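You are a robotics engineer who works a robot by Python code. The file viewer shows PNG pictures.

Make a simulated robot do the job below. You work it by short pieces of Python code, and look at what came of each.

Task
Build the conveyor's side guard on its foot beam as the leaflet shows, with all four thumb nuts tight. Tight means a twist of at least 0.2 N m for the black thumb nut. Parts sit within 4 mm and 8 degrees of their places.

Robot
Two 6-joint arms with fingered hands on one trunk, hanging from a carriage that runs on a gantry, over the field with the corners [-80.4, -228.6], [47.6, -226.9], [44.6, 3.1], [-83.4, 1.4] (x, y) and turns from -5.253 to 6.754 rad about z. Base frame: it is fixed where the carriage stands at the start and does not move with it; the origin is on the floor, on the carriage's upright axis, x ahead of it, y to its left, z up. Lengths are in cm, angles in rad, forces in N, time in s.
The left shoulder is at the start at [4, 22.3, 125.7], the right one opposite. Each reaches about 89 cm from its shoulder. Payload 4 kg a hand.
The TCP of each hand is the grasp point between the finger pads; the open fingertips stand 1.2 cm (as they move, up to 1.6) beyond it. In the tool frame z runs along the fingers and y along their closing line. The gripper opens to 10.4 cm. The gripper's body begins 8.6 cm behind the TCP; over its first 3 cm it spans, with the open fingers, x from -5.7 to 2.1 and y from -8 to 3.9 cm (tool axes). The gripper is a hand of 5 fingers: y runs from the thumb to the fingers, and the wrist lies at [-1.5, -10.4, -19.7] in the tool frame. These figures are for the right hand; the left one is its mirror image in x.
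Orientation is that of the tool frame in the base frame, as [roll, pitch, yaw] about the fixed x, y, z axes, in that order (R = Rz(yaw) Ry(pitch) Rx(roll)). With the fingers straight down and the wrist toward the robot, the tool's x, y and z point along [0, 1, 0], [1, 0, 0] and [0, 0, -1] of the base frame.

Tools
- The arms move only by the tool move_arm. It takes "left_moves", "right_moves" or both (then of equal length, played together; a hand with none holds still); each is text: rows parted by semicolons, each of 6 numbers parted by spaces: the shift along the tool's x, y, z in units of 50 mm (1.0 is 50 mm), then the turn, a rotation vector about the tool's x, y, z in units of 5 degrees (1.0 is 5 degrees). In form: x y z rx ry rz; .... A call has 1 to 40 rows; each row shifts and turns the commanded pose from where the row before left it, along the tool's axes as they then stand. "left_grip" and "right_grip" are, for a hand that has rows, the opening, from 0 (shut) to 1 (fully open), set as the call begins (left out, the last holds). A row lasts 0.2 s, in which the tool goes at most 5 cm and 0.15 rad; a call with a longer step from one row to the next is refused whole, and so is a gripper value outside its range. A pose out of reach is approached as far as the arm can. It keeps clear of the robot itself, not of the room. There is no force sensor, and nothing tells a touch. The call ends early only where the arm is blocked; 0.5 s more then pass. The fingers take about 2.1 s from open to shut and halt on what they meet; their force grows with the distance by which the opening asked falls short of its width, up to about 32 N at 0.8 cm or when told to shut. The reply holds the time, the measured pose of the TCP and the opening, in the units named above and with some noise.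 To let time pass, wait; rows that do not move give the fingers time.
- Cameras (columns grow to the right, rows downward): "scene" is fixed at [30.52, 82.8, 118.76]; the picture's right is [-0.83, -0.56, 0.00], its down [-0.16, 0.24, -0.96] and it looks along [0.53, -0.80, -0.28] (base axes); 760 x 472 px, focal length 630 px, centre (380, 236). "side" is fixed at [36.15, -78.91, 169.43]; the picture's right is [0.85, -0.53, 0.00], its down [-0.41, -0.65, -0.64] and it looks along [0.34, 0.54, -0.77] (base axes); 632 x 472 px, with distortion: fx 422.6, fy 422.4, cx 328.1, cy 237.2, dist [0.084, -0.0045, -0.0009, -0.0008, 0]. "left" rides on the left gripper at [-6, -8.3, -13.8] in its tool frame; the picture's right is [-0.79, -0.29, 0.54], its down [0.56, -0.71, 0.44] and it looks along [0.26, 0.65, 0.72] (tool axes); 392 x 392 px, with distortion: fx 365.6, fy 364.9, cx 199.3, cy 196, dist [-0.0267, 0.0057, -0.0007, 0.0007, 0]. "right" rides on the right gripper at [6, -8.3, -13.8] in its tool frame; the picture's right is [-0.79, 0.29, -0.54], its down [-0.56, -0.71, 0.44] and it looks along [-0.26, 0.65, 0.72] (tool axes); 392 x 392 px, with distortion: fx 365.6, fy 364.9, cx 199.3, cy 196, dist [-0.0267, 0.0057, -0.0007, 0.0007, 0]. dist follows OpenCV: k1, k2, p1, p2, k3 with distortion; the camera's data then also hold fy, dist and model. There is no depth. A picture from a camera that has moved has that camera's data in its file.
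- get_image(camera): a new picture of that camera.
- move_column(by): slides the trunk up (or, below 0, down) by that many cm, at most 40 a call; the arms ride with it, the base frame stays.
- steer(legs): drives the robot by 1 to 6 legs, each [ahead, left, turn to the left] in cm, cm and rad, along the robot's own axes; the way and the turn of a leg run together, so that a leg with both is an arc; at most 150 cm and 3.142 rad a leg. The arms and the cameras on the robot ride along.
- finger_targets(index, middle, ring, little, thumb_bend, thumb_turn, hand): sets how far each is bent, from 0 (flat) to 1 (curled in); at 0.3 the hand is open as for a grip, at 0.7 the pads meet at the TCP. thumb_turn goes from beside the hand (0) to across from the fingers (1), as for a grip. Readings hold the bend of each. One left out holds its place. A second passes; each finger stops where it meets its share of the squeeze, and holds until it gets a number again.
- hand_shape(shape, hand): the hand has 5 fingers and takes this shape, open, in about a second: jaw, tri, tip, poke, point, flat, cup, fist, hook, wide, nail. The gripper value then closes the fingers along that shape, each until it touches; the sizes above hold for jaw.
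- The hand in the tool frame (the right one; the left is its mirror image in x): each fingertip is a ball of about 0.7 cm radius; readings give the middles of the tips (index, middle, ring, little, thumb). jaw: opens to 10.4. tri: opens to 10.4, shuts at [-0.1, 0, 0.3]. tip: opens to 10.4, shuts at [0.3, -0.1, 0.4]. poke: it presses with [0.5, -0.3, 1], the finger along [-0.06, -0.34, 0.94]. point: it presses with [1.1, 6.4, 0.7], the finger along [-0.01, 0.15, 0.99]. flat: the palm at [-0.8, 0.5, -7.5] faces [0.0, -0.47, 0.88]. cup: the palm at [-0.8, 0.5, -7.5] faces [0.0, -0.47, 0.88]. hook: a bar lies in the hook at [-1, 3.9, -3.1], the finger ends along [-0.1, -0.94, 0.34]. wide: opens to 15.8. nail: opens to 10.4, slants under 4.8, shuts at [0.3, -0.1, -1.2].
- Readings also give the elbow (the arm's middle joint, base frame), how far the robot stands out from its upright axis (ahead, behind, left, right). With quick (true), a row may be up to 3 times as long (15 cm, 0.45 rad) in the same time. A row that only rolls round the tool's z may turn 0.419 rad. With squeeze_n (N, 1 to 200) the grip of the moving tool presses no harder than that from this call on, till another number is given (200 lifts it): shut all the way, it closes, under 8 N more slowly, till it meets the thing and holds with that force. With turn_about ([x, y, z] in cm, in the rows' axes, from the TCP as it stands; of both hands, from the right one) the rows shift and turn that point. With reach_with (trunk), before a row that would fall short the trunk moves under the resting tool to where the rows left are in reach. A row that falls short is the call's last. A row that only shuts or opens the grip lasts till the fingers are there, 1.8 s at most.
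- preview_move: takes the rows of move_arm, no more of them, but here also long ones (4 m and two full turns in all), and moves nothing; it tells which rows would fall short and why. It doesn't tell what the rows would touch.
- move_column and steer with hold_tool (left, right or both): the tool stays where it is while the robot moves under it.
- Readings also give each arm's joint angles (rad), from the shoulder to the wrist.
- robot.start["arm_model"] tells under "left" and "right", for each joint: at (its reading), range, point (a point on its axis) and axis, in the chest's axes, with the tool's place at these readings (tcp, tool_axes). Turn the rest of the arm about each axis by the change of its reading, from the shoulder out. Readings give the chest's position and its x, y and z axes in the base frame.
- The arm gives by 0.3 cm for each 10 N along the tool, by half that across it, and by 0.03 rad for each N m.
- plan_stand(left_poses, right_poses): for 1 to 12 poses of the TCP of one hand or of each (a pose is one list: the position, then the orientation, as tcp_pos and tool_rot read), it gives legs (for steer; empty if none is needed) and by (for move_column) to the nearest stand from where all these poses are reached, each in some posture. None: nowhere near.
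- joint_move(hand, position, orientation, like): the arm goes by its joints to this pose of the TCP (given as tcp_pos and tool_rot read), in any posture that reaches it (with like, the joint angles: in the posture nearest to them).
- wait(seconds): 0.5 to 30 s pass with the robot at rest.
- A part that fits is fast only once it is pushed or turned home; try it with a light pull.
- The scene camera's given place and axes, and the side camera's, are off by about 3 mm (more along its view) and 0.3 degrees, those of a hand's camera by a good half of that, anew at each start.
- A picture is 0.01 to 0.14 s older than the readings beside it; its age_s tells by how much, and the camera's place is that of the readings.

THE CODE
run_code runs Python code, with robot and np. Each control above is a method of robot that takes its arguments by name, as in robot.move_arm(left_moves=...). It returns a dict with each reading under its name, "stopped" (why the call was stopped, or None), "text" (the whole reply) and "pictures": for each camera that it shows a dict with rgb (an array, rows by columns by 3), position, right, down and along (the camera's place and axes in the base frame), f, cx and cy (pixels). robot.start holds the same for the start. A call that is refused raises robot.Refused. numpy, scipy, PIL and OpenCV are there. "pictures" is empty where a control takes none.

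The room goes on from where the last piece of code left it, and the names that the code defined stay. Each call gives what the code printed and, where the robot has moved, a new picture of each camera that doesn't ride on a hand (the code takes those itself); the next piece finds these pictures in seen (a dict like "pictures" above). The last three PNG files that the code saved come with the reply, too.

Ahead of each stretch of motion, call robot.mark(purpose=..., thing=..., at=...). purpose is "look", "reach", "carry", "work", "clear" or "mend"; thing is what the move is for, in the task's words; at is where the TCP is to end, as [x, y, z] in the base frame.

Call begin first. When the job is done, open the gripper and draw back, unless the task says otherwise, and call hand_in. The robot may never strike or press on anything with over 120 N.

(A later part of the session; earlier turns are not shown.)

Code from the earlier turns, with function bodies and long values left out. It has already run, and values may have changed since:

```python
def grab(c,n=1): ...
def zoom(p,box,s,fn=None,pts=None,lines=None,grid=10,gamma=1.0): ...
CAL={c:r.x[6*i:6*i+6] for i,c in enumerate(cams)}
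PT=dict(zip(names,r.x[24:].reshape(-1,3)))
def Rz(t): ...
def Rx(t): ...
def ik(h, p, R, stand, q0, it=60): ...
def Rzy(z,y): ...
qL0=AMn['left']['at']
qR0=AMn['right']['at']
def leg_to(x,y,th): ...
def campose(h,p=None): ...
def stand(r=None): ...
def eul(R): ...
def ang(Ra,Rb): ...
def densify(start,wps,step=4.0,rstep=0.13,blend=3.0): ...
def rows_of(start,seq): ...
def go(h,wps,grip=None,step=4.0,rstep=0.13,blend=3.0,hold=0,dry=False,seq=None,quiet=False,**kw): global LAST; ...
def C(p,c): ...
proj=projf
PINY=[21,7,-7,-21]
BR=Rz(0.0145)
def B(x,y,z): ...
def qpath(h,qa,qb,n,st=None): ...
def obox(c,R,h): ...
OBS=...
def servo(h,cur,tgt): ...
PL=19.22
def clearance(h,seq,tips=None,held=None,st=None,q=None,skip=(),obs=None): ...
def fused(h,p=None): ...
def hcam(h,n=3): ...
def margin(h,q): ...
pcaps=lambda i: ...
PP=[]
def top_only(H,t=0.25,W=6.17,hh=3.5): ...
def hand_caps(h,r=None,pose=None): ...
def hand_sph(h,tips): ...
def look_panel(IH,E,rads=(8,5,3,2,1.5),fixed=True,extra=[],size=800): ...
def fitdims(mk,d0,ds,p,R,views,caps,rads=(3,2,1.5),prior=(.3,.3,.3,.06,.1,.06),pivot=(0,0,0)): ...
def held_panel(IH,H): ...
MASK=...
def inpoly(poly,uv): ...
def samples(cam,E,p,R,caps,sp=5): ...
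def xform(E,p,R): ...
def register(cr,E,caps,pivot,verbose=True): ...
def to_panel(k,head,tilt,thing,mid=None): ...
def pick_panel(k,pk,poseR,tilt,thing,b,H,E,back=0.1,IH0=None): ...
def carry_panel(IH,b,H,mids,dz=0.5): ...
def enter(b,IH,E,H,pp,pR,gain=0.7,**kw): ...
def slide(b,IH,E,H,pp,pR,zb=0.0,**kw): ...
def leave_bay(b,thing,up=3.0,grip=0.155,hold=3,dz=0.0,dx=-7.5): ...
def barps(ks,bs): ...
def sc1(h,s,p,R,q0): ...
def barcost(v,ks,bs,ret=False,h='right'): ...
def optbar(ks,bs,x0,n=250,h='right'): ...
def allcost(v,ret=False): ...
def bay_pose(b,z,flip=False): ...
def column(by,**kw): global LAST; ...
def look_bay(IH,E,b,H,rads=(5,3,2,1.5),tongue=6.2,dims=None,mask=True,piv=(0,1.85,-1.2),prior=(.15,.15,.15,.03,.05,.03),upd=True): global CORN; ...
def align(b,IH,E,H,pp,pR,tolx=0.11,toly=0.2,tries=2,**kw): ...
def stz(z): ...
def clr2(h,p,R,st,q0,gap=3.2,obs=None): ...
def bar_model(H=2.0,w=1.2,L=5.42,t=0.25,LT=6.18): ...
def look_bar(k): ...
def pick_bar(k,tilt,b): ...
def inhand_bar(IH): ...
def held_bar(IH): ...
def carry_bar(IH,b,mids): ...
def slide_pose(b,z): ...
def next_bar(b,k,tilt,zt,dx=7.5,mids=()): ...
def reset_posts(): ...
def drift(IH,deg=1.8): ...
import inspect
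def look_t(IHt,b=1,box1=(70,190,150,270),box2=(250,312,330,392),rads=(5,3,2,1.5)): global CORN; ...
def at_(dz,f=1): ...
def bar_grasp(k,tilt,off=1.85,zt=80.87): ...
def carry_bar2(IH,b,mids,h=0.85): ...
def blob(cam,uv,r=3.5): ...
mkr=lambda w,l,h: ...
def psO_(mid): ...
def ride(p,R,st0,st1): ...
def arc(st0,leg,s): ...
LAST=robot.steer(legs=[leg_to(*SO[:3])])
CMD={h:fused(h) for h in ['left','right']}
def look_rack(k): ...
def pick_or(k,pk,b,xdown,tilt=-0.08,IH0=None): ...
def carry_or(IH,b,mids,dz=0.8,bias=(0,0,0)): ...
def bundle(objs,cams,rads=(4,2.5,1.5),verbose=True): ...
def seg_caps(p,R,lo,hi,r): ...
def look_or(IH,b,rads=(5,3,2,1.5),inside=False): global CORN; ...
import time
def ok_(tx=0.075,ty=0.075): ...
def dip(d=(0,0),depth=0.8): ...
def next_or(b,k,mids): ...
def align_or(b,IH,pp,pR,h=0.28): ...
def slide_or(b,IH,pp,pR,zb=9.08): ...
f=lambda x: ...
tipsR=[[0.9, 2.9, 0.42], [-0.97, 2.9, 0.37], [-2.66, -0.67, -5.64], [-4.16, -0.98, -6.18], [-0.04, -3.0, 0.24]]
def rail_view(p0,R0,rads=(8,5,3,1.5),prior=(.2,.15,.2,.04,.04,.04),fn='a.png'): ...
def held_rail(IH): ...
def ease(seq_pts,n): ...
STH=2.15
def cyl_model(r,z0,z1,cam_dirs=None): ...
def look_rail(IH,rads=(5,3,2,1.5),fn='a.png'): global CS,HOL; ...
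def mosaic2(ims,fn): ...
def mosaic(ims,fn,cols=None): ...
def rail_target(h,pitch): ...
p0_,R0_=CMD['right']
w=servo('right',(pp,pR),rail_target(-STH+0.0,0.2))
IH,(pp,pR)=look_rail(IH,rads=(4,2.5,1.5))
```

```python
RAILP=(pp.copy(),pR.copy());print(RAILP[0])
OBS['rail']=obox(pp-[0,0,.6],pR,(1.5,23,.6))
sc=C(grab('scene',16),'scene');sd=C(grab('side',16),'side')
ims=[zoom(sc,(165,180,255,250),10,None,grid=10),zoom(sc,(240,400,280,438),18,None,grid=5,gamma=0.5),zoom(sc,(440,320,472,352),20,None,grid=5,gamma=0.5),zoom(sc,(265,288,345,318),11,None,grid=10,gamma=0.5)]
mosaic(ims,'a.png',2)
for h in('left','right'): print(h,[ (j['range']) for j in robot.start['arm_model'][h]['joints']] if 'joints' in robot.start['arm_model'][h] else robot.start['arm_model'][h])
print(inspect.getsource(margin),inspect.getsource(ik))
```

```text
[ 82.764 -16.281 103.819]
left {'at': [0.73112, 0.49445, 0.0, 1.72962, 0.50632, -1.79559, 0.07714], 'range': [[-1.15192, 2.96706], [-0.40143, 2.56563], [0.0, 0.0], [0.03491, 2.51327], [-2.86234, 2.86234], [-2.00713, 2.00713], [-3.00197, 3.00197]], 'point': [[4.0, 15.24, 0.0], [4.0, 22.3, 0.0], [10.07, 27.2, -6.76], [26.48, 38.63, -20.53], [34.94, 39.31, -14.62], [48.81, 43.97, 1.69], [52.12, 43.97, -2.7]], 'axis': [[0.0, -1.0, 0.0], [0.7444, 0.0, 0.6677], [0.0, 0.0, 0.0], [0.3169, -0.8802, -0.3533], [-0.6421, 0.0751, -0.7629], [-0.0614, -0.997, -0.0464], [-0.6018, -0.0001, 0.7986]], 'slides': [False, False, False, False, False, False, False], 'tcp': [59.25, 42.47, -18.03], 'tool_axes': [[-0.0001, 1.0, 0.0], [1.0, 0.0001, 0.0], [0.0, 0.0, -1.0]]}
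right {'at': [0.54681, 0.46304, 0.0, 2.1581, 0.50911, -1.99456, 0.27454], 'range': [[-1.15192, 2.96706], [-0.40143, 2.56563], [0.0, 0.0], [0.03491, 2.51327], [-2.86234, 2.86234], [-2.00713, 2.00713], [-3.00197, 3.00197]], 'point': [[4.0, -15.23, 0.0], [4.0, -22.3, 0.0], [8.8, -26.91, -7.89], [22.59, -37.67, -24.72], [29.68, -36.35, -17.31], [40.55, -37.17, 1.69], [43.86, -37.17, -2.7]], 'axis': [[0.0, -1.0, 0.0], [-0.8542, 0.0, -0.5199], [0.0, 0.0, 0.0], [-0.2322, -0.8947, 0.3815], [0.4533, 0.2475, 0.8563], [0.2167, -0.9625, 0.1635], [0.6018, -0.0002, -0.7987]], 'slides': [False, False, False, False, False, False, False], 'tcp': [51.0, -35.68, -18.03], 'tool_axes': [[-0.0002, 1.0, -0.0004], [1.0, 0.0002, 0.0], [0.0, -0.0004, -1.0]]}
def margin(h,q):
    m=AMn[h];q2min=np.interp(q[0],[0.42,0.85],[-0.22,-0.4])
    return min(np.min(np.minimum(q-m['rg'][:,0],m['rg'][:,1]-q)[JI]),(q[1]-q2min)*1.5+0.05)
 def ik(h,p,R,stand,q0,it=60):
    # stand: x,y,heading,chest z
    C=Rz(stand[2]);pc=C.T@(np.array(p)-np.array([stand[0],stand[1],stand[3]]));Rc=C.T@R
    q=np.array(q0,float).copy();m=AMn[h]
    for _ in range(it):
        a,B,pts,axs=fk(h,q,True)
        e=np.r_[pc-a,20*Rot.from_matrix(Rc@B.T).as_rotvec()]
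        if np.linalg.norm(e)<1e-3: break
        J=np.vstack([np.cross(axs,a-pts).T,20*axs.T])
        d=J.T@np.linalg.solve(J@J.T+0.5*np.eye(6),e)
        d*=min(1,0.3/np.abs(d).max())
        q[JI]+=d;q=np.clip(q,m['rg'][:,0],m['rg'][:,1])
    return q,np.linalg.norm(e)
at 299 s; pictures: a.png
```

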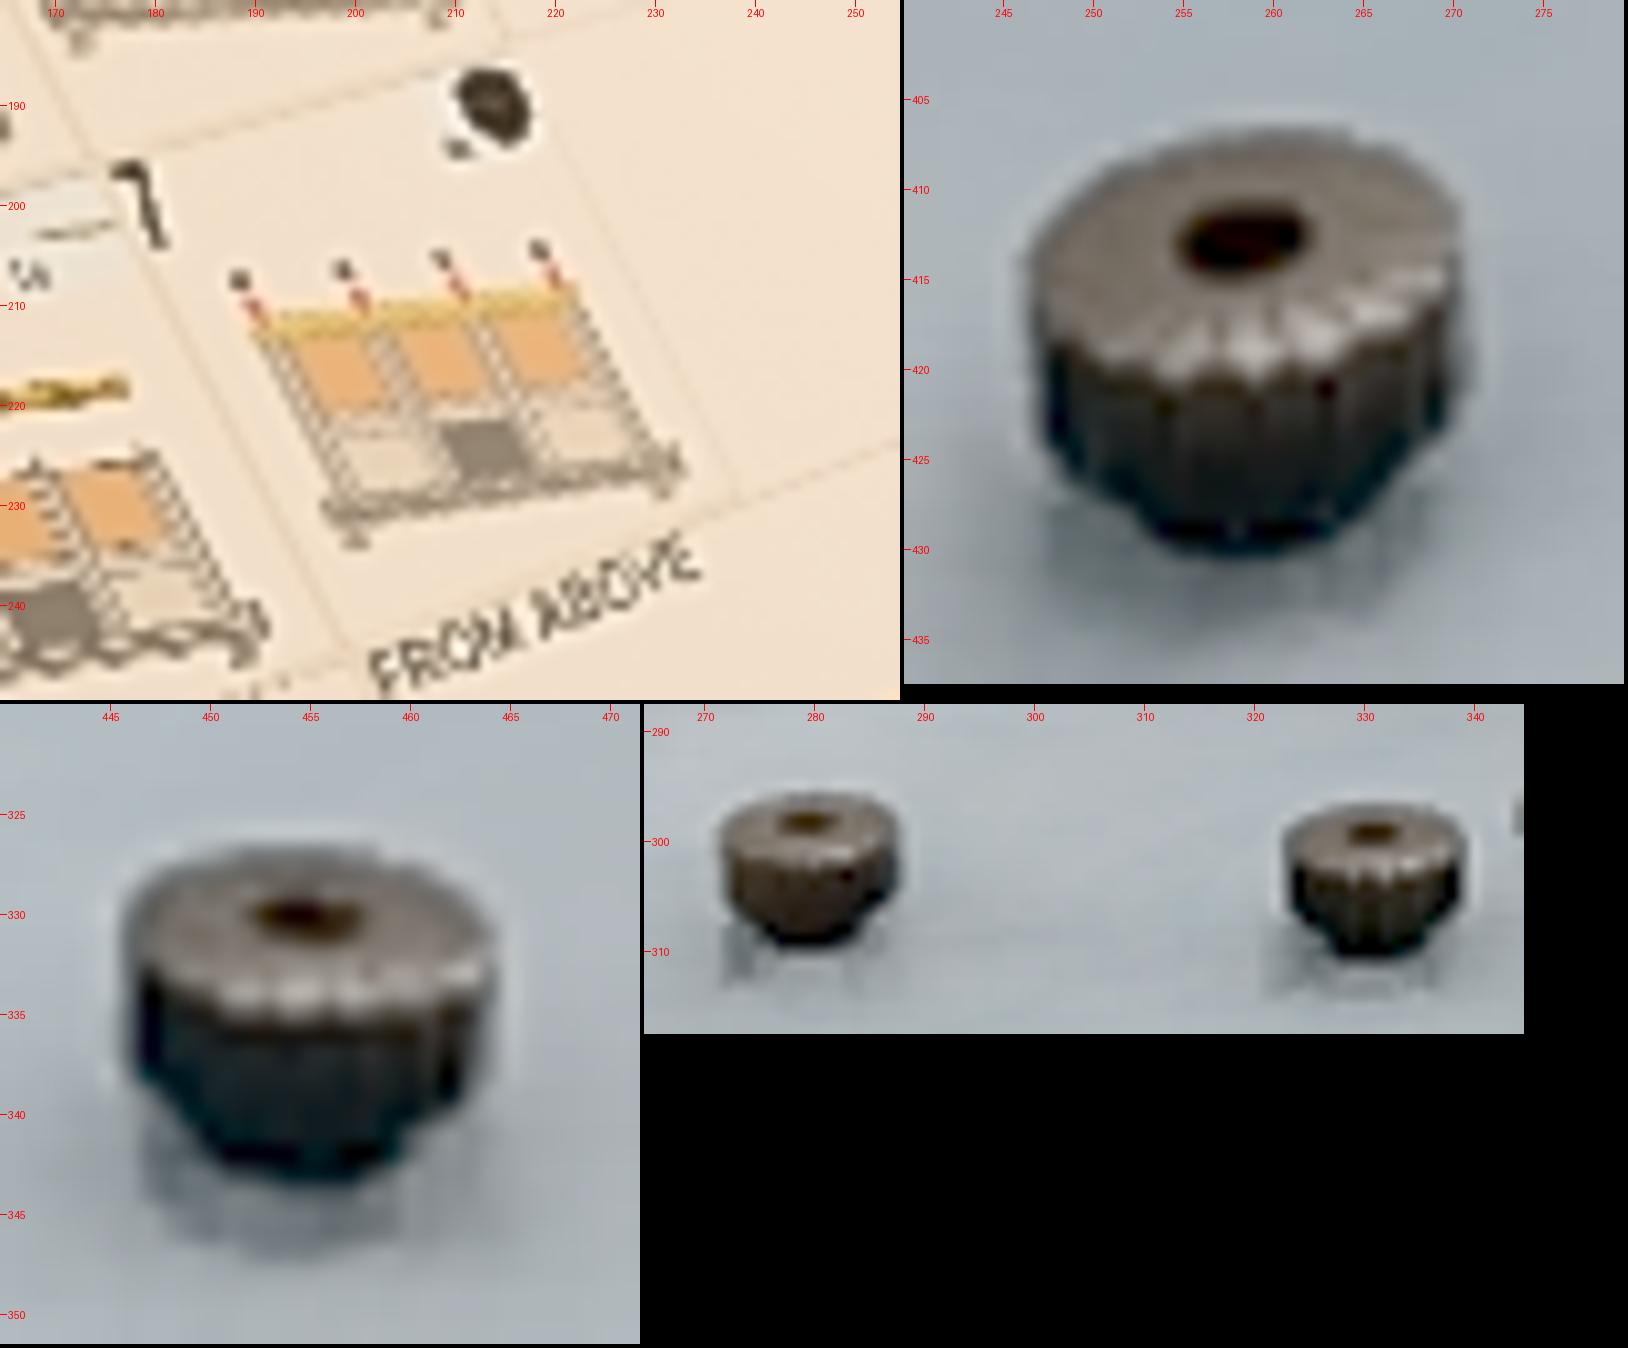

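```python
Rdown=Rzy([0,0,-1],[1,0,0])
def okq(h,q,mg=0.1): return min(margin(h,q)-mg,abs(q[5])-0.25,1.4-q[1],q[3]-0.3)>0
def yaw_range(h,p,st,q0=None,y0=None,d=0.15,mg=0.1):
    sg=1 if h=='right' else -1;best=(0,0,0,None)
    for ys in ([y0] if y0 is not None else [st[2]+sg*0.6,st[2]-sg*0.3]):
        q,e=ik(h,p,Rz(ys)@Rdown,st,(qR0 if h=='right' else qL0) if q0 is None else q0,80)
        if e>0.05 or not okq(h,q,mg): continue
        lim=[]
        for s in(-1,1):
            qq=q;y=ys
            while abs(y-ys)<6:
                q2,e=ik(h,p,Rz(y+s*d)@Rdown,st,qq,15)
                if e>0.05 or not okq(h,q2,mg) or np.abs(q2-qq).max()>2.2*d: break
                qq=q2;y+=s*d
            lim.append(y)
        if lim[1]-lim[0]>best[0]: best=(lim[1]-lim[0],lim[0],lim[1],q)
        break
    return best
t0=time.time()
for z in(-30,-38,-46,-54):
    print('z',z)
    for x in(15,25,35,45,55,65):
        print(x,['%3d(%4d)'%(np.degrees(r[0]),np.degrees(r[1])) for y in(-10,-22,-34,-46,-58) for r in [yaw_range('right',np.array([x,y,z]),(0,0,0,0))]])
print(time.time()-t0)
```

```text
z -30
15 ['  0(   0)', '  0(   0)', '  0(   0)', '  0(   0)', '  0(   0)']
25 ['  0(   0)', '  0(   0)', '  0(   0)', '  0(   0)', '  0(   0)']
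35 ['  0(   0)', '  0(   0)', '  0(   0)', '  0(   0)', '  0(   0)']
45 ['  0(   0)', '  0(   0)', '146( -60)', ' 34( -51)', '  0(   0)']
55 ['  0(   0)', ' 42(   8)', '146( -77)', '154( -85)', '197(-137)']
65 [' 68(  34)', '206(-111)', '189(-111)', '154(-103)', '103( -85)']
z -38
15 ['  0(   0)', '  0(   0)', '  0(   0)', '  0(   0)', '  0(   0)']
25 ['  0(   0)', '  0(   0)', '  0(   0)', '  0(   0)', '  0(   0)']
35 ['  0(   0)', '  0(   0)', '  0(   0)', '  0(   0)', '  0(   0)']
45 ['  0(   0)', ' 68(   8)', '171( -85)', '171( -85)', '180(-103)']
55 ['  0(   0)', ' 77(   0)', '180( -94)', '197(-111)', '171(-128)']
65 [' 60(  34)', '180( -94)', '171(-103)', '137( -94)', ' 68( -68)']
z -46
15 ['  0(   0)', '  0(   0)', '  0(   0)', '  0(   0)', '  0(   0)']
25 ['  0(   0)', '  0(   0)', '128(-103)', '  0(   0)', '  0(   0)']
35 ['  0(   0)', ' 77(  17)', '206(-103)', '120(-103)', '  0(   0)']
45 ['  0(   0)', ' 77(   8)', '197(-103)', '206(-111)', '232(-163)']
55 ['  0(   0)', '103(   0)', '240(-128)', '214(-137)', '146(-111)']
65 [' 51(  25)', '146( -77)', '137( -85)', '103( -77)', '  0(   0)']
z -54
15 ['  0(   0)', ' 94(  17)', '111(-128)', '  0(   0)', '  0(   0)']
25 ['  0(   0)', ' 94(   8)', '240(-120)', '128(-120)', '103(  25)']
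35 ['  0(   0)', ' 94(   8)', '232(-120)', '232(-120)', ' 77(  17)']
45 ['  0(   0)', '111(   0)', '240(-128)', '283(-171)', '180(-137)']
55 ['  0(   0)', '120( -17)', '206(-120)', '163(-111)', ' 94( -85)']
65 [' 34(  17)', '111( -60)', ' 94( -60)', ' 42( -42)', '  0(   0)']
15.866411209106445
at 299 s; pictures: none, as the robot has not moved
```

```python
for z in(-48,-51,-54):
    print('z',z)
    for x in(42,46,50,54):
        print(x,['%3d(%4d)'%(np.degrees(r[0]),np.degrees(r[1])) for y in(-34,-38,-42,-46,-50,-54) for r in [yaw_range('right',np.array([x,y,z]),(0,0,0,0),d=0.1)]])
for z in(-66,-70,-73):
    print('pick z',z)
    for x in(10,20,30,40,50):
        print(x,['%3d(%4d)'%(np.degrees(r[0]),np.degrees(r[1])) for y in(-15,-25,-35,-45,-55) for r in [yaw_range('right',np.array([x,y,z]),(0,0,0,0),d=0.2)]])
print({k:PT[k] for k in PT if 'nut' in k})
```

```text
z -48
42 ['211(-108)', '211(-108)', '211(-108)', '217(-114)', '223(-120)', '229(-126)']
46 ['211(-114)', '211(-114)', '211(-114)', '217(-120)', '240(-131)', '252(-166)']
50 ['223(-120)', '223(-120)', '229(-126)', '246(-143)', '234(-154)', '206(-143)']
54 ['263(-148)', '252(-148)', '234(-143)', '211(-137)', '189(-126)', '166(-120)']
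z -51
42 ['217(-114)', '223(-120)', '223(-120)', '229(-126)', '240(-131)', '246(-148)']
46 ['223(-120)', '229(-126)', '234(-126)', '263(-137)', '263(-171)', '229(-154)']
50 ['246(-131)', '269(-143)', '263(-160)', '234(-148)', '211(-143)', '189(-131)']
54 ['240(-137)', '229(-137)', '211(-131)', '194(-126)', '171(-120)', '154(-114)']
z -54
42 ['234(-126)', '234(-126)', '246(-131)', '252(-137)', '269(-160)', '252(-171)']
46 ['246(-131)', '257(-137)', '286(-154)', '269(-166)', '234(-154)', '206(-143)']
50 ['280(-160)', '263(-154)', '240(-148)', '211(-137)', '194(-131)', '171(-126)']
54 ['217(-126)', '206(-126)', '189(-120)', '171(-114)', '154(-108)', '131(-103)']
pick z -66
10 [' 91(  34)', '148(  11)', '137(  22)', '126(  34)', '126(  11)']
20 ['103(  34)', '148(   0)', '160(   0)', '137(  11)', '114(  11)']
30 ['114(  34)', '194( -34)', '320(-160)', '309(-171)', ' 45(  11)']
40 ['126(  34)', '206( -45)', '275(-160)', '206(-137)', '103(-120)']
50 [' 57(  22)', '171( -91)', '148( -91)', '114( -85)', '  0(   0)']
pick z -70
10 ['103(  34)', '137(  22)', '137(  22)', '126(  22)', '114(   0)']
20 ['103(  34)', '148(  11)', '148(  11)', '137(  11)', ' 57(   0)']
30 ['114(  34)', '160(   0)', '148(   0)', ' 91(   0)', ' 34(   0)']
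40 [' 91(  22)', '114(   0)', '206(-126)', ' 45(   0)', '  0(   0)']
50 [' 45(  11)', ' 57(   0)', ' 34(   0)', '  0(   0)', '  0(   0)']
pick z -73
10 ['114(  22)', '137(  22)', '126(  22)', '126(  11)', ' 45( -11)']
20 ['126(  22)', '148(  11)', '137(  11)', '126(  11)', '  0(   0)']
30 ['137(  22)', '148(  11)', '126(   0)', ' 57(   0)', '  0(   0)']
40 [' 68(  22)', ' 68(  11)', ' 57(   0)', '  0(   0)', '  0(   0)']
50 [' 22(  22)', ' 22(  11)', '  0(   0)', '  0(   0)', '  0(   0)']
{'nutA': array([73.779, 40.867, 81.581]), 'nutB': array([93.648, 15.579, 81.58 ]), 'nutC': array([86.73 , 11.5  , 81.572]), 'nutD': array([65.638, 10.922, 81.58 ])}
at 299 s; pictures: none, as the robot has not moved
```

```python
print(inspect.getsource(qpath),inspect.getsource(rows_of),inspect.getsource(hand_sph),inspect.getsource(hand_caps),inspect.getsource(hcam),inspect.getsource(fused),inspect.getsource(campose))
HS=-0.6;ZS=156.3
STUD=[B(0,y-0.03,PL+2.11) for y in PINY]
def sstand(i,h=HS,rel=(48,41)): 
    b=STUD[i][:2]-Rz(h)[:2,:2]@np.array(rel);return (b[0],b[1],h,ZS)
S0=sstand(0);print(S0,STUD[0])
r=yaw_range('left',STUD[0]+[0,0,1.2],S0,d=0.1);print(np.degrees(r[:3]))
q=r[3];ys=np.arange(-0.6,r[2]+.01,0.15);out={}
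for s in(1,-1):
    q=r[3]
    for y in np.arange(-1.2,r[2]+.05 if s>0 else r[1]-.05,0.2*s):
        q,e=ik('left',STUD[0]+[0,0,1.2],Rz(y)@Rdown,S0,q,40);out[round(y,2)]=q
for y in sorted(out): print(round(np.degrees(y)),out[y].round(2),round(margin('left',out[y]),2))
print(CAL.keys(),MASK.keys())
```

```text
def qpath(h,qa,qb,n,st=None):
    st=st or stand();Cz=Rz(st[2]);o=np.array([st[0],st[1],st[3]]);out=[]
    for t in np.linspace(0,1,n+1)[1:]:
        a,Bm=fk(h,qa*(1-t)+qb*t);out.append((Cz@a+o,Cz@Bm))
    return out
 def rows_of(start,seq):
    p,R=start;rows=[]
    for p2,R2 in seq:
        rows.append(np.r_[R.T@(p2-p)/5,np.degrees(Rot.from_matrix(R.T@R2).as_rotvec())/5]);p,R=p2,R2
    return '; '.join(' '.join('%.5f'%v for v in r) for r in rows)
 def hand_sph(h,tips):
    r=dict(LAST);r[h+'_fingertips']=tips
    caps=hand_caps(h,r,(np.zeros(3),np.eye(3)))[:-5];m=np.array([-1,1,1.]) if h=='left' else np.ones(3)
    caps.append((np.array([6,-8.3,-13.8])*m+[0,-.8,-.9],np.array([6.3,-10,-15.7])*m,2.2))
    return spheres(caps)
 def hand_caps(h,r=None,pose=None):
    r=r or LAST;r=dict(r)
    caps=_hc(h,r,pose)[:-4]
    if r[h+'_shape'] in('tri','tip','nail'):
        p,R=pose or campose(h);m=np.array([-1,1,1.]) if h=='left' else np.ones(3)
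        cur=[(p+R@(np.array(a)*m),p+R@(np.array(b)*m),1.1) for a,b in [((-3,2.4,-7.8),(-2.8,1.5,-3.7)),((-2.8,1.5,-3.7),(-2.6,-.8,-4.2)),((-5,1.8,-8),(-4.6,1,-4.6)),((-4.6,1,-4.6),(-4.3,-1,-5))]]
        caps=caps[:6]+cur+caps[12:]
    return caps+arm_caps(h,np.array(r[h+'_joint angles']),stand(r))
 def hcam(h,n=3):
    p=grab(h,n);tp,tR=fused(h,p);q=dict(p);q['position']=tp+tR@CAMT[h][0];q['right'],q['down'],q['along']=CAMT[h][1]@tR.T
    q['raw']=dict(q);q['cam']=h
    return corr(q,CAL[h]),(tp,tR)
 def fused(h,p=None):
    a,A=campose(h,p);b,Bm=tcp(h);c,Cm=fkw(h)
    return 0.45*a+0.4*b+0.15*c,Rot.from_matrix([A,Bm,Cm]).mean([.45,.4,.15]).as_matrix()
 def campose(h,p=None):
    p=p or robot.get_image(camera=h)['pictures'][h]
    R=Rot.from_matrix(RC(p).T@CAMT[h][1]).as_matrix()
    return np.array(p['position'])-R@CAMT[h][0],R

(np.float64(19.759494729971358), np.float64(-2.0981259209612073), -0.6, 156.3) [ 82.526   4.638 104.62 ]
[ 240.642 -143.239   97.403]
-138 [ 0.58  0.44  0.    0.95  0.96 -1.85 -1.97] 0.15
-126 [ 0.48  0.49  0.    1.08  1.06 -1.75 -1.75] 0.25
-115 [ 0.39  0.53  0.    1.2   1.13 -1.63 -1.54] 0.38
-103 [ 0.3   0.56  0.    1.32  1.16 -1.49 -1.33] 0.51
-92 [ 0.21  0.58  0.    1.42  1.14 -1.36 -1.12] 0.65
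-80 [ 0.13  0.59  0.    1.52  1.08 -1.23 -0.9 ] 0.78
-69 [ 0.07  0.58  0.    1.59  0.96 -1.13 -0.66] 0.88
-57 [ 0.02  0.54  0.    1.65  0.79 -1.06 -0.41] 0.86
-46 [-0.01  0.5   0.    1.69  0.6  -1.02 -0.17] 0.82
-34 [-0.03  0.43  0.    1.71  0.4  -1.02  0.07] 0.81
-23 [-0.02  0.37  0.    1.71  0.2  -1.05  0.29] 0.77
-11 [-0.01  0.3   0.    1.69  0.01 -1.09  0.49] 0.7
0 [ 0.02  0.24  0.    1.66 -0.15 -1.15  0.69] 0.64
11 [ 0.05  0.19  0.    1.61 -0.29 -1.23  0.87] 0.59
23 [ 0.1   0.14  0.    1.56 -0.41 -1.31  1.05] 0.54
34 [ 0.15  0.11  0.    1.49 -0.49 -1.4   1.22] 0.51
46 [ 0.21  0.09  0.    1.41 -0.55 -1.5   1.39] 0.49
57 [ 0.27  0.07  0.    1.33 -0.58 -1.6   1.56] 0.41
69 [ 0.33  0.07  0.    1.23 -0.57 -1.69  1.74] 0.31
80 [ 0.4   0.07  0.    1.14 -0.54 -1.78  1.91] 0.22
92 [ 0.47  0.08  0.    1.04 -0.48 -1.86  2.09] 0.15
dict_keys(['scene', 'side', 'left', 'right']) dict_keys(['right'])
at 299 s; pictures: none, as the robot has not moved
```

```python
def profile(rel,z,h=HS,show=False,q4=0.42,mg=0.12):
    st=(0,0,0,0);p=np.array([rel[0],rel[1],z]);q0,e=ik('left',p,Rz(-0.3)@Rdown,st,qL0,80);lim=[];out={}
    for s in(-1,1):
        q=q0;y=-0.3
        while True:
            q2,e=ik('left',p,Rz(y+s*0.07)@Rdown,st,q,15)
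            if e>0.05 or margin('left',q2)<mg or q2[3]<q4: break
            q=q2;y+=s*0.07;out[round(np.degrees(y))]=q
        lim.append(y)
    if show:
        for k in sorted(out)[::4]+[max(out)]: print(k,out[k].round(2),round(margin('left',out[k]),2))
    return np.degrees([lim[1]-lim[0],*lim]).round()
for z in(-53,-55):
    for x in(43,45.5,48,50.5):
        print(z,x,[profile((x,y),z).tolist() for y in(34,38,42,46)])
```

```text
-53 43 [[229.0, -105.0, 123.0], [233.0, -109.0, 123.0], [237.0, -109.0, 127.0], [245.0, -109.0, 135.0]]
-53 45.5 [[237.0, -109.0, 127.0], [237.0, -109.0, 127.0], [249.0, -113.0, 135.0], [261.0, -113.0, 147.0]]
-53 48 [[245.0, -113.0, 131.0], [261.0, -121.0, 139.0], [277.0, -113.0, 163.0], [249.0, -93.0, 155.0]]
-53 50.5 [[281.0, -125.0, 155.0], [261.0, -109.0, 151.0], [237.0, -93.0, 143.0], [217.0, -77.0, 139.0]]
-55 43 [[241.0, -109.0, 131.0], [245.0, -113.0, 131.0], [257.0, -117.0, 139.0], [281.0, -129.0, 151.0]]
-55 45.5 [[249.0, -113.0, 135.0], [257.0, -117.0, 139.0], [297.0, -125.0, 171.0], [265.0, -101.0, 163.0]]
-55 48 [[305.0, -142.0, 163.0], [285.0, -121.0, 163.0], [257.0, -101.0, 155.0], [233.0, -85.0, 147.0]]
-55 50.5 [[257.0, -113.0, 143.0], [241.0, -101.0, 139.0], [221.0, -85.0, 135.0], [205.0, -73.0, 131.0]]
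at 299 s; pictures: none, as the robot has not moved
```

```python
REL=(47,36.5);ZS=160.8
print(profile(REL,-55,show=True))
def sstand(i,h=HS): 
    b=STUD[i][:2]-Rz(h)[:2,:2]@np.array(REL);return (float(b[0]),float(b[1]),h,ZS)
S0=sstand(0,-0.55);HS=-0.55
print([np.round(sstand(i,HS),1) for i in range(4)])
NUT={k:np.array(PT['nut'+k]) for k in 'ABCD'}
for k in NUT: OBS['n'+k]=obox(NUT[k]-[0,0,.87],np.eye(3),(1.3,1.3,.87))
for i in range(4): OBS['S%d'%i]=obox(STUD[i]-[0,0,.4],BR,(.3,.3,.4))
for s in(1,-1): OBS['foot%d'%s]=obox(B(0,s*22.7,-3.2),BR,(5.2,1.6,.5))
tipsN=[[-0.9, 2.75, 0.42], [0.97, 2.75, 0.37], [2.66, -0.67, -5.64], [4.16, -0.98, -6.18], [0.04, -2.85, 0.24]]
L0=dict(LAST);LAST['left_shape']='tri'
for k,i in(('A',0),('B',0),('C',1),('D',2),('B',1),('C',0)):
    st=sstand(i,HS);best=[]
    for zt in(128,132,136,140,144,148):
        for y in(-1.3,-1.0,-0.7,-0.4,-0.1,0.2):
            s=(*st[:3],zt);q,e=ik('left',NUT[k],Rz(y)@Rdown,s,qL0,80)
            if e>0.05: continue
            r=clearance('left',[(NUT[k]+[0,0,d],Rz(y)@Rdown) for d in(0,3)],tips=tipsN,st=s,q=q,skip=['table','n'+k])
            best.append((round(min(r[0],0.4)+0.1*min(min(r[2])[0],3),2),zt,y,round(r[0],2),min(r[2])[:2]))
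    print(k,i,sorted(best,reverse=True)[:4])
LAST=L0
```

```text
-142 [ 0.79  0.22  0.    0.47  0.45 -1.85 -2.68] 0.16
-125 [ 0.67  0.28  0.    0.69  0.65 -1.86 -2.38] 0.14
-109 [ 0.55  0.33  0.    0.89  0.84 -1.81 -2.08] 0.2
-93 [ 0.43  0.39  0.    1.07  0.98 -1.69 -1.79] 0.32
-77 [ 0.31  0.43  0.    1.24  1.05 -1.52 -1.5 ] 0.48
-61 [ 0.19  0.45  0.    1.38  1.04 -1.34 -1.21] 0.66
-45 [ 0.09  0.45  0.    1.5   0.94 -1.18 -0.91] 0.83
-29 [ 0.02  0.41  0.    1.59  0.75 -1.05 -0.59] 0.81
-9 [-0.04  0.32  0.    1.64  0.42 -0.96 -0.17] 0.72
7 [-0.05  0.23  0.    1.64  0.13 -0.95  0.17] 0.64
23 [-0.03  0.15  0.    1.61 -0.14 -0.99  0.49] 0.55
39 [ 0.    0.08  0.    1.55 -0.36 -1.06  0.8 ] 0.48
55 [ 0.06  0.03  0.    1.47 -0.53 -1.18  1.08] 0.42
71 [ 0.13 -0.01  0.    1.37 -0.63 -1.32  1.35] 0.37
87 [ 0.21 -0.02  0.    1.26 -0.67 -1.47  1.6 ] 0.34
103 [ 0.3  -0.03  0.    1.14 -0.65 -1.61  1.84] 0.34
119 [ 0.4  -0.02  0.    1.01 -0.57 -1.74  2.09] 0.27
135 [ 0.5   0.    0.    0.87 -0.45 -1.83  2.35] 0.18
151 [ 0.6   0.03  0.    0.72 -0.3  -1.88  2.6 ] 0.12
151 [ 0.6   0.03  0.    0.72 -0.3  -1.88  2.6 ] 0.12
[ 293. -142.  151.]
[array([ 23.4,  -1.9,  -0.6, 160.8]), array([ 23.6, -15.9,  -0.6, 160.8]), array([ 23.8, -29.9,  -0.6, 160.8]), array([ 24. , -43.9,  -0.6, 160.8])]
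A 0 [(0.7, 148, -1.0, np.float64(0.42), (22.04, 'leaflet')), (0.7, 144, -1.3, np.float64(0.43), (21.57, 'leaflet')), (np.float64(0.68), 144, -1.0, np.float64(0.38), (22.04, 'leaflet')), (np.float64(0.64), 148, -0.7, np.float64(0.34), (22.04, 'leaflet'))]
B 0 [(0.7, 144, -0.4, np.float64(0.45), (3.26, 'rail')), (0.7, 144, -0.7, np.float64(0.56), (4.79, 'nC')), (0.7, 140, -0.4, np.float64(0.57), (3.48, 'rail')), (0.7, 140, -0.7, np.float64(0.65), (4.79, 'nC'))]
C 1 [(np.float64(0.57), 144, -0.1, np.float64(0.39), (1.74, 'P0')), (0.57, 140, -0.1, np.float64(0.49), (1.74, 'P0')), (0.57, 136, -0.1, np.float64(0.57), (1.74, 'P0')), (0.57, 132, -0.1, np.float64(0.51), (1.74, 'P0'))]
D 2 [(0.7, 148, -1.3, np.float64(0.48), (8.4, 'foot1')), (np.float64(0.69), 148, -1.0, np.float64(0.39), (8.02, 'foot1')), (np.float64(0.61), 144, -1.3, np.float64(0.31), (8.4, 'foot1')), (np.float64(0.47), 144, 0.2, np.float64(0.17), (7.43, 'foot1'))]
B 1 [(0.7, 144, -0.4, np.float64(0.43), (3.61, 'rail')), (0.7, 140, -0.4, np.float64(0.48), (3.21, 'rail')), (0.7, 140, -0.7, np.float64(0.6), (4.79, 'nC')), (0.7, 136, -0.4, np.float64(0.52), (3.25, 'rail'))]
C 0 [(0.57, 144, -0.1, np.float64(0.54), (1.74, 'P0')), (0.57, 140, -0.1, np.float64(0.67), (1.74, 'P0')), (0.57, 136, -0.1, np.float64(0.75), (1.74, 'P0')), (0.57, 132, -0.1, np.float64(0.75), (1.74, 'P0'))]
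at 299 s; pictures: none, as the robot has not moved
```

```python
def go2(sl,sr,gl=None,gr=None,**kw):
    global LAST
    n=max(len(sl),len(sr));sl=list(sl)+[sl[-1]]*(n-len(sl));sr=list(sr)+[sr[-1]]*(n-len(sr))
    a=dict(left_moves=rows_of(CMD['left'],sl),right_moves=rows_of(CMD['right'],sr))
    pv=robot.preview_move(**a)['text']
    if 'fall short' in pv or 'every row is in reach' not in pv: print(pv);raise Exception('preview')
    if gl is not None: a['left_grip']=gl
    if gr is not None: a['right_grip']=gr
    LAST=robot.move_arm(**a,**kw);CMD['left'],CMD['right']=sl[-1],sr[-1];print(LAST['stopped'],LAST['clock'])
    for h in CMD: print(h,(fused(h)[0]-CMD[h][0]).round(2),np.degrees(ang(fused(h)[1],CMD[h][1])).round(2),LAST[h+'_joint angles'])
st0=stand();S0=sstand(0,HS);st1=(*S0[:3],st0[3])
YA=-1.05
pA=(NUT['A']+[0,0,8],Rz(YA)@Rdown)
qA,e=ik('left',*pA,st1,qL0,100);print(qA.round(2),e)
qa=np.array(LAST['left_joint angles']);print(qa,CMD['left'][0],fused('left')[0])
for n in range(14,30):
    sl=qpath('left',qa,qA,n);pp_=[CMD['left']]+sl
    if max(ang(a[1],b[1]) for a,b in zip(pp_[:-1],pp_[1:]))<0.145 and max(np.linalg.norm(a[0]-b[0]) for a,b in zip(pp_[:-1],pp_[1:]))<4.8: break
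print(n,np.array([p for p,R in sl]).round(0)[::3],[round(margin('left',qa*(1-t)+qA*t),2) for t in np.linspace(0,1,6)])
pc,Rc=CMD['right'];park=(np.r_[st0[:2],st0[3]]+Rz(st0[2])@np.array([40,-40,-42.]),Rc)
sr=densify(CMD['right'],[(pc+[0,0,3.2],Rc,1.6),(pc+[-5,-5,4.2],Rc,3),(*park,3)],blend=2.5)
r=clearance('right',sr,tips=tipsR);print(park[0],r[0],r[1],r[2],r[3].round(2));qPark=r[3]
leg=leg_to(*S0[:3]);print(leg)
for s in np.linspace(0.02,1,8):
    st=arc(st0,leg,s);pr_=ride(*park,st0,st);pl_=ride(*sl[-1],st0,st)
    print(np.round(st,2),pr_[0].round(1),clearance('right',[pr_],tips=tipsR,st=st,q=qPark)[2],pl_[0].round(1),clearance('left',[pl_],st=st,q=qA)[2])
```

```text
[-0.59  1.12  0.    1.14  2.35 -0.71 -1.69] 0.0005935063992452133
[ 0.061  0.864  0.     0.763  2.724 -1.33  -0.546] [ 21.59   38.652 107.251] [ 21.479  38.69  107.28 ]
14 [[ 20.  39. 105.]
 [ 15.  38. 100.]
 [ 10.  38.  95.]
 [  3.  38.  92.]
 [ -3.  38.  90.]] [np.float64(0.14), np.float64(0.21), np.float64(0.29), np.float64(0.36), np.float64(0.43), np.float64(0.51)]
[ 69.371 -35.997 105.57 ] 0.3403657994386707 0.1240225908967032 [(1.08, 'rail', 0), (2.13, 'rail', 1), (2.54, 'rail', 2), (2.95, 'rail', 3), (2.99, 'S2', 4), (3.36, 'rail', 5), (3.96, 'rail', 6), (4.68, 'rail', 7), (5.47, 'rail', 8), (6.47, 'rail', 9), (7.6, 'rail', 10)] [-0.2   0.36  0.    2.13 -0.09 -1.44  0.73]
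[10.88870935072459, 24.790494224117072, -1.15]
[ 13.71 -24.89   0.57 147.57] [ 69.  -36.7 105.6] [(7.92, 'rail', 0)] [-3.1 39.  89.6] [(55.03, 'table', 0)]
[ 13.4  -21.11   0.41 147.57] [ 66.1 -41.7 105.6] [(10.87, 'rail', 0)] [ 7.  44.7 89.6] [(44.9, 'table', 0)]
[ 13.71 -17.34   0.25 147.57] [ 62.4 -46.1 105.6] [(15.88, 'rail', 0)] [18.  48.6 89.6] [(34.43, 'table', 0)]
[ 14.62 -13.66   0.09 147.57] [ 58.1 -49.8 105.6] [(21.83, 'rail', 0)] [29.4 50.8 89.6] [(24.18, 'table', 0)]
[ 16.1  -10.18  -0.07 147.57] [ 53.2 -52.9 105.6] [(24.43, 'table', 0)] [41.  51.  89.6] [(15.02, 'table', 0)]
[ 18.13  -6.98  -0.23 147.57] [ 47.9 -55.1 105.6] [(25.01, 'table', 0)] [52.6 49.5 89.6] [(8.8, 'table', 0)]
[ 20.64  -4.14  -0.39 147.57] [ 42.3 -56.4 105.6] [(26.84, 'table', 0)] [63.7 46.  89.6] [(8.44, 'table', 0)]
[ 23.57  -1.75  -0.55 147.57] [ 36.6 -56.8 105.6] [(29.81, 'table', 0)] [74.1 40.9 89.6] [(6.85, 'nA', 0)]
at 299 s; pictures: none, as the robot has not moved
```

```python
YP=0.6
for ya in(-1.05,-0.7,-0.4):
    qA_,e=ik('left',NUT['A']+[0,0,8],Rz(ya)@Rdown,st1,qA,100)
    r0=clearance('left',densify((NUT['A']+[0,0,8],Rz(ya)@Rdown),[(NUT['A'],Rz(ya)@Rdown)],step=2),tips=tipsN,st=st1,q=qA_,skip=['table','nA'])
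    start=(NUT['A']+[0,0,3+ZS-st1[3]],Rz(ya)@Rdown)
    qs,e=ik('left',*start,S0,r0[3],60)
    seq=densify(start,[(np.array([78,20,106.]),Rz(ya*.5+YP*.5)@Rdown),(STUD[0]+[0,0,5],Rz(YP)@Rdown)],blend=4)
    r=clearance('left',seq,tips=tipsN,st=S0,q=qs)
    print(ya,qA_.round(2),round(r0[0],2),len(seq),round(r[0],2),round(r[1],2),min(r[2]),r[3].round(2))
```

```text
-1.05 [-0.59  1.12  0.    1.14  2.35 -0.71 -1.69] 0.41 13 0.15 0.68 (4.06, 'rail', 11) [ 0.1   0.    0.    1.53 -0.59 -1.38  1.19]
-0.7 [-0.75  1.18  0.    1.29  2.54 -0.35 -1.5 ] 0.25 11 0.08 0.83 (4.03, 'rail', 9) [ 0.1   0.    0.    1.53 -0.59 -1.38  1.19]
-0.4 [-0.86  1.21  0.    1.43  2.53 -0.04 -1.21] -0.07 10 0.02 0.92 (4.1, 'rail', 8) [ 0.1   0.    0.    1.53 -0.59 -1.38  1.19]
at 299 s; pictures: none, as the robot has not moved
```

```python
SA=(30,-0.5,-0.05);st1=(*SA,st0[3]);YA=-0.2
pA=(NUT['A']+[0,0,7],Rz(YA)@Rdown)
qA,e=ik('left',*pA,st1,qL0,100);print(qA.round(2),e)
for n in range(10,40):
    sl=qpath('left',qa,qA,n);pp_=[CMD['left']]+sl
    if max(ang(a[1],b[1]) for a,b in zip(pp_[:-1],pp_[1:]))<0.145 and max(np.linalg.norm(a[0]-b[0]) for a,b in zip(pp_[:-1],pp_[1:]))<4.8: break
print(n,np.array([p for p,R in sl]).round(0)[::2],[round(margin('left',qa*(1-t)+qA*t),2) for t in np.linspace(0,1,6)])
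leg=leg_to(*SA);print(leg)
for s in np.linspace(0.02,1,5):
    st=arc(st0,leg,s);pr_=ride(*park,st0,st);pl_=ride(*sl[-1],st0,st)
    print(np.round(st,2),pr_[0].round(1),clearance('right',[pr_],tips=tipsR,st=st,q=qPark)[2],pl_[0].round(1),clearance('left',[pl_],st=st,q=qA)[2])
print(clearance('left',[(NUT['A']+[0,0,d],pA[1]) for d in(3,0,6,12)],st=st1,q=qA,skip=['table','nA']))
print(robot.preview_move(left_moves=rows_of(CMD['left'],sl))['text'])
```

```text
[-0.17  0.5   0.    1.56  0.64 -0.76 -0.22] 5.268975918929232e-06
14 [[ 22.  36. 104.]
 [ 22.  32.  98.]
 [ 22.  30.  92.]
 [ 21.  29.  89.]
 [ 21.  29.  86.]
 [ 21.  31.  86.]
 [ 23.  33.  87.]] [np.float64(0.14), np.float64(0.56), np.float64(0.91), np.float64(1.02), np.float64(0.97), np.float64(0.9)]
[22.936599681153076, 20.083831809301614, -0.65]
[ 13.96 -24.83   0.58 147.57] [ 69.4 -36.1 105.6] [(7.58, 'rail', 0)] [24.7 34.4 88.6] [(27.91, 'table', 0)]
[ 16.49 -17.81   0.43 147.57] [ 69.4 -37.8 105.6] [(7.46, 'rail', 0)] [36.5 39.  88.6] [(17.15, 'table', 0)]
[ 20.11 -11.29   0.27 147.57] [ 69.2 -39.4 105.6] [(7.7, 'rail', 0)] [48.9 41.6 88.6] [(8.39, 'table', 0)]
[ 24.72  -5.42   0.11 147.57] [ 68.7 -40.9 105.6] [(8.6, 'rail', 0)] [61.5 42.3 88.6] [(7.44, 'table', 0)]
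[ 30.2   -0.35  -0.05 147.57] [ 68.  -42.4 105.6] [(10.15, 'rail', 0)] [74.1 40.9 88.6] [(5.86, 'nA', 0)]
(np.float64(0.4733205514947886), np.float64(0.25543005150577325), [(21.85, 'leaflet', 0), (21.28, 'leaflet', 1), (22.77, 'leaflet', 2), (25.46, 'leaflet', 3)], array([-0.228,  0.589,  0.   ,  1.732,  0.624, -0.833, -0.081]))
every row is in reach
left fingertips at the last pose, as now bent (base frame): [[26.9, 34.5, 88.2], [26.1, 36.2, 88.2], [25.4, 37.9, 88.6], [24.5, 39.8, 89.8], [21.0, 32.6, 88.3]]
at 299 s; pictures: scene, side
```

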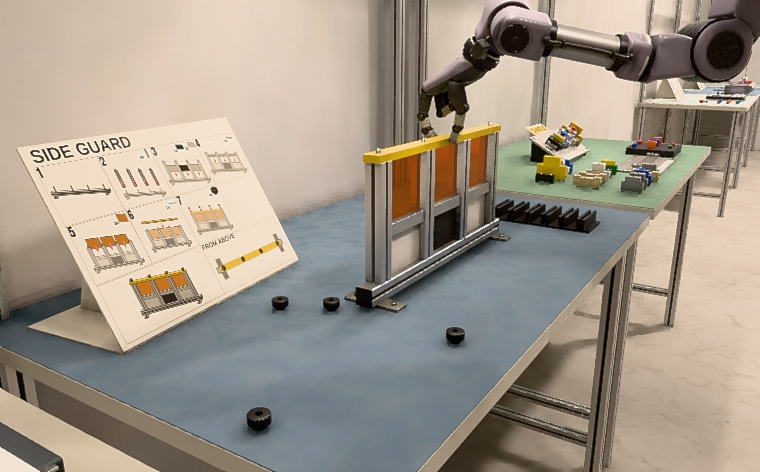

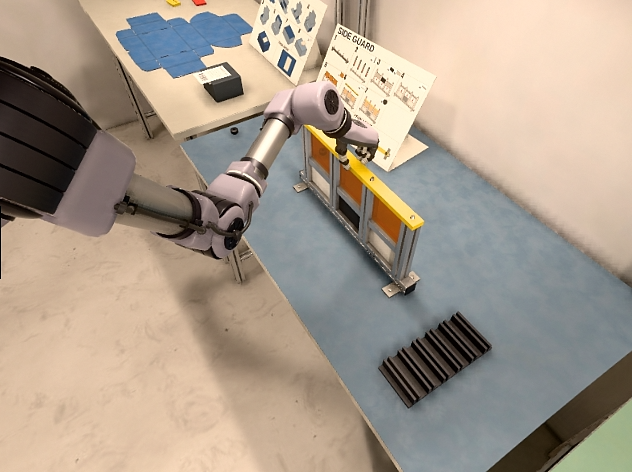

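```python
robot.mark(purpose='clear',thing='top rail',at=park[0].tolist())
go('right',None,grip=0.42,hold=3)
LAST=robot.hand_shape(shape='tri',hand='left')
go2(sl,sr,gl=0.40)
robot.mark(purpose='reach',thing='thumb nut',at=NUT['A'].tolist())
LAST=robot.steer(legs=[leg_to(*SA)]);print(LAST['stopped'],LAST['robot x, y, heading'])
CMD={h:fused(h) for h in ['left','right']}
print(CMD['left'][0],np.degrees(eul(CMD['left'][1])),LAST['left_fingertips'],LAST['left_finger_gap'])
cl_,poseL=hcam('left',4)
zoom(cl_,(0,0,392,392),2.5,'a.png',pts=proj(cl_,[NUT['A']]),grid=20)
```

```text
check right rows 3 margin 0.36 err 0.00 maxdq 0.01 elbow z 118 qend [ 0.48 -0.04  0.    1.29 -0.42 -1.24  0.61]
right t 300.5 at [ 82.87 -16.18 104.14] err [-0.02 -0.05  0.01] rot err [ 0.002 -0.009 -0.002] gap 4.37 bend [0.53, 0.53, 0.95, 0.96, 0.52, 1.0] chest z 147.57
None 305.4
left [0.19 0.06 0.06] 0.12 [-0.162, 0.496, 0.0, 1.552, 0.637, -0.756, -0.234]
right [ 0.07 -0.21 -0.29] 0.47 [-0.206, 0.354, 0.0, 2.124, -0.094, -1.414, 0.735]
None [30.28, -0.62, -0.061]
[74.731 39.942 88.658] [179.96   -0.063  77.689] [[-0.75, 2.72, 0.39], [1.01, 2.8, 0.34], [2.63, -0.74, -5.49], [4.15, -0.88, -6.19], [0.03, -2.82, 0.32]] 3.95
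at 308 s; pictures: scene, side, a.png
```

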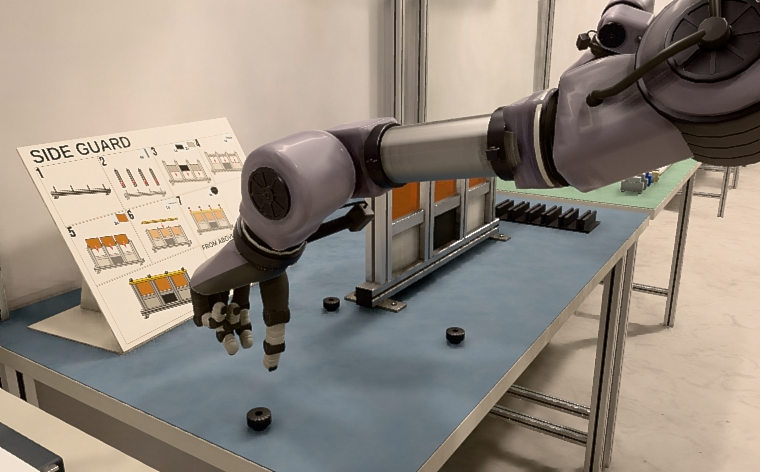

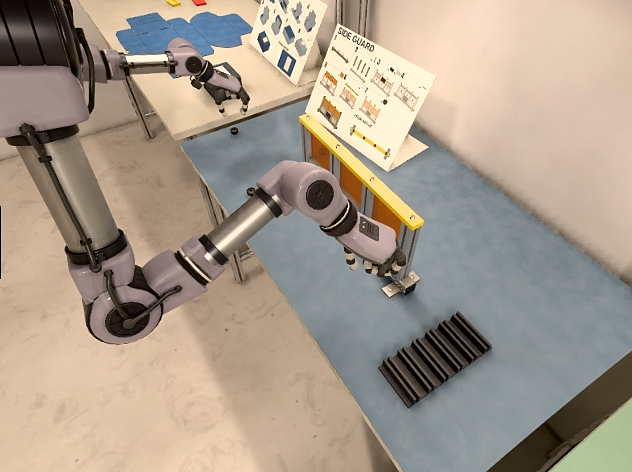

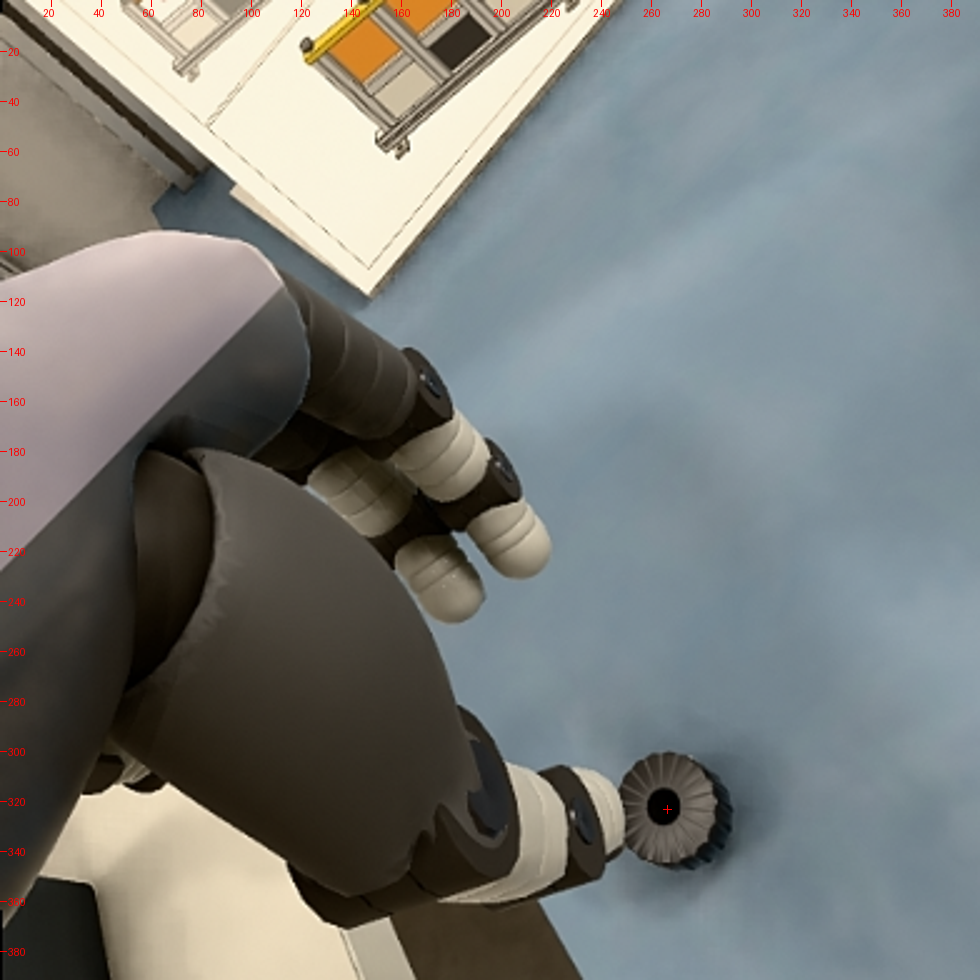

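```python
sc=C(grab('scene',10),'scene');sd=C(grab('side',8),'side')
tp,tR=poseL;tips=np.array(LAST['left_fingertips'])@tR.T+tp
def circ(c,r,n=24,R=np.eye(3)): return np.array([c+R@np.array([r*np.cos(a),r*np.sin(a),0]) for a in np.linspace(0,2*np.pi,n,endpoint=False)])
def ballpts(cam,c,r=0.7): return proj(cam,[c+r*(np.cos(a)*cam['right']+np.sin(a)*cam['down']) for a in np.linspace(0,6.28,12,endpoint=False)])
pts=np.vstack([ballpts(sc,tips[k]) for k in(0,1,4)])
pl=np.vstack([ballpts(cl_,tips[k]) for k in(0,1,4)])
nA=np.vstack([circ(NUT['A'],1.3),circ(NUT['A'],.4,8),circ(NUT['A']-[0,0,1.1],1.3),circ(NUT['A']-[0,0,1.73],.8,12)])
mosaic([zoom(sc,(215,320,295,385),11,None,pts=pts),zoom(sc,(240,400,280,438),20,None,pts=proj(sc,nA),gamma=.5),zoom(cl_,(150,190,310,360),5,None,pts=np.vstack([pl,proj(cl_,nA[:32])]),gamma=.8)],'a.png',2)
```

```text
at 308 s; pictures: a.png
```

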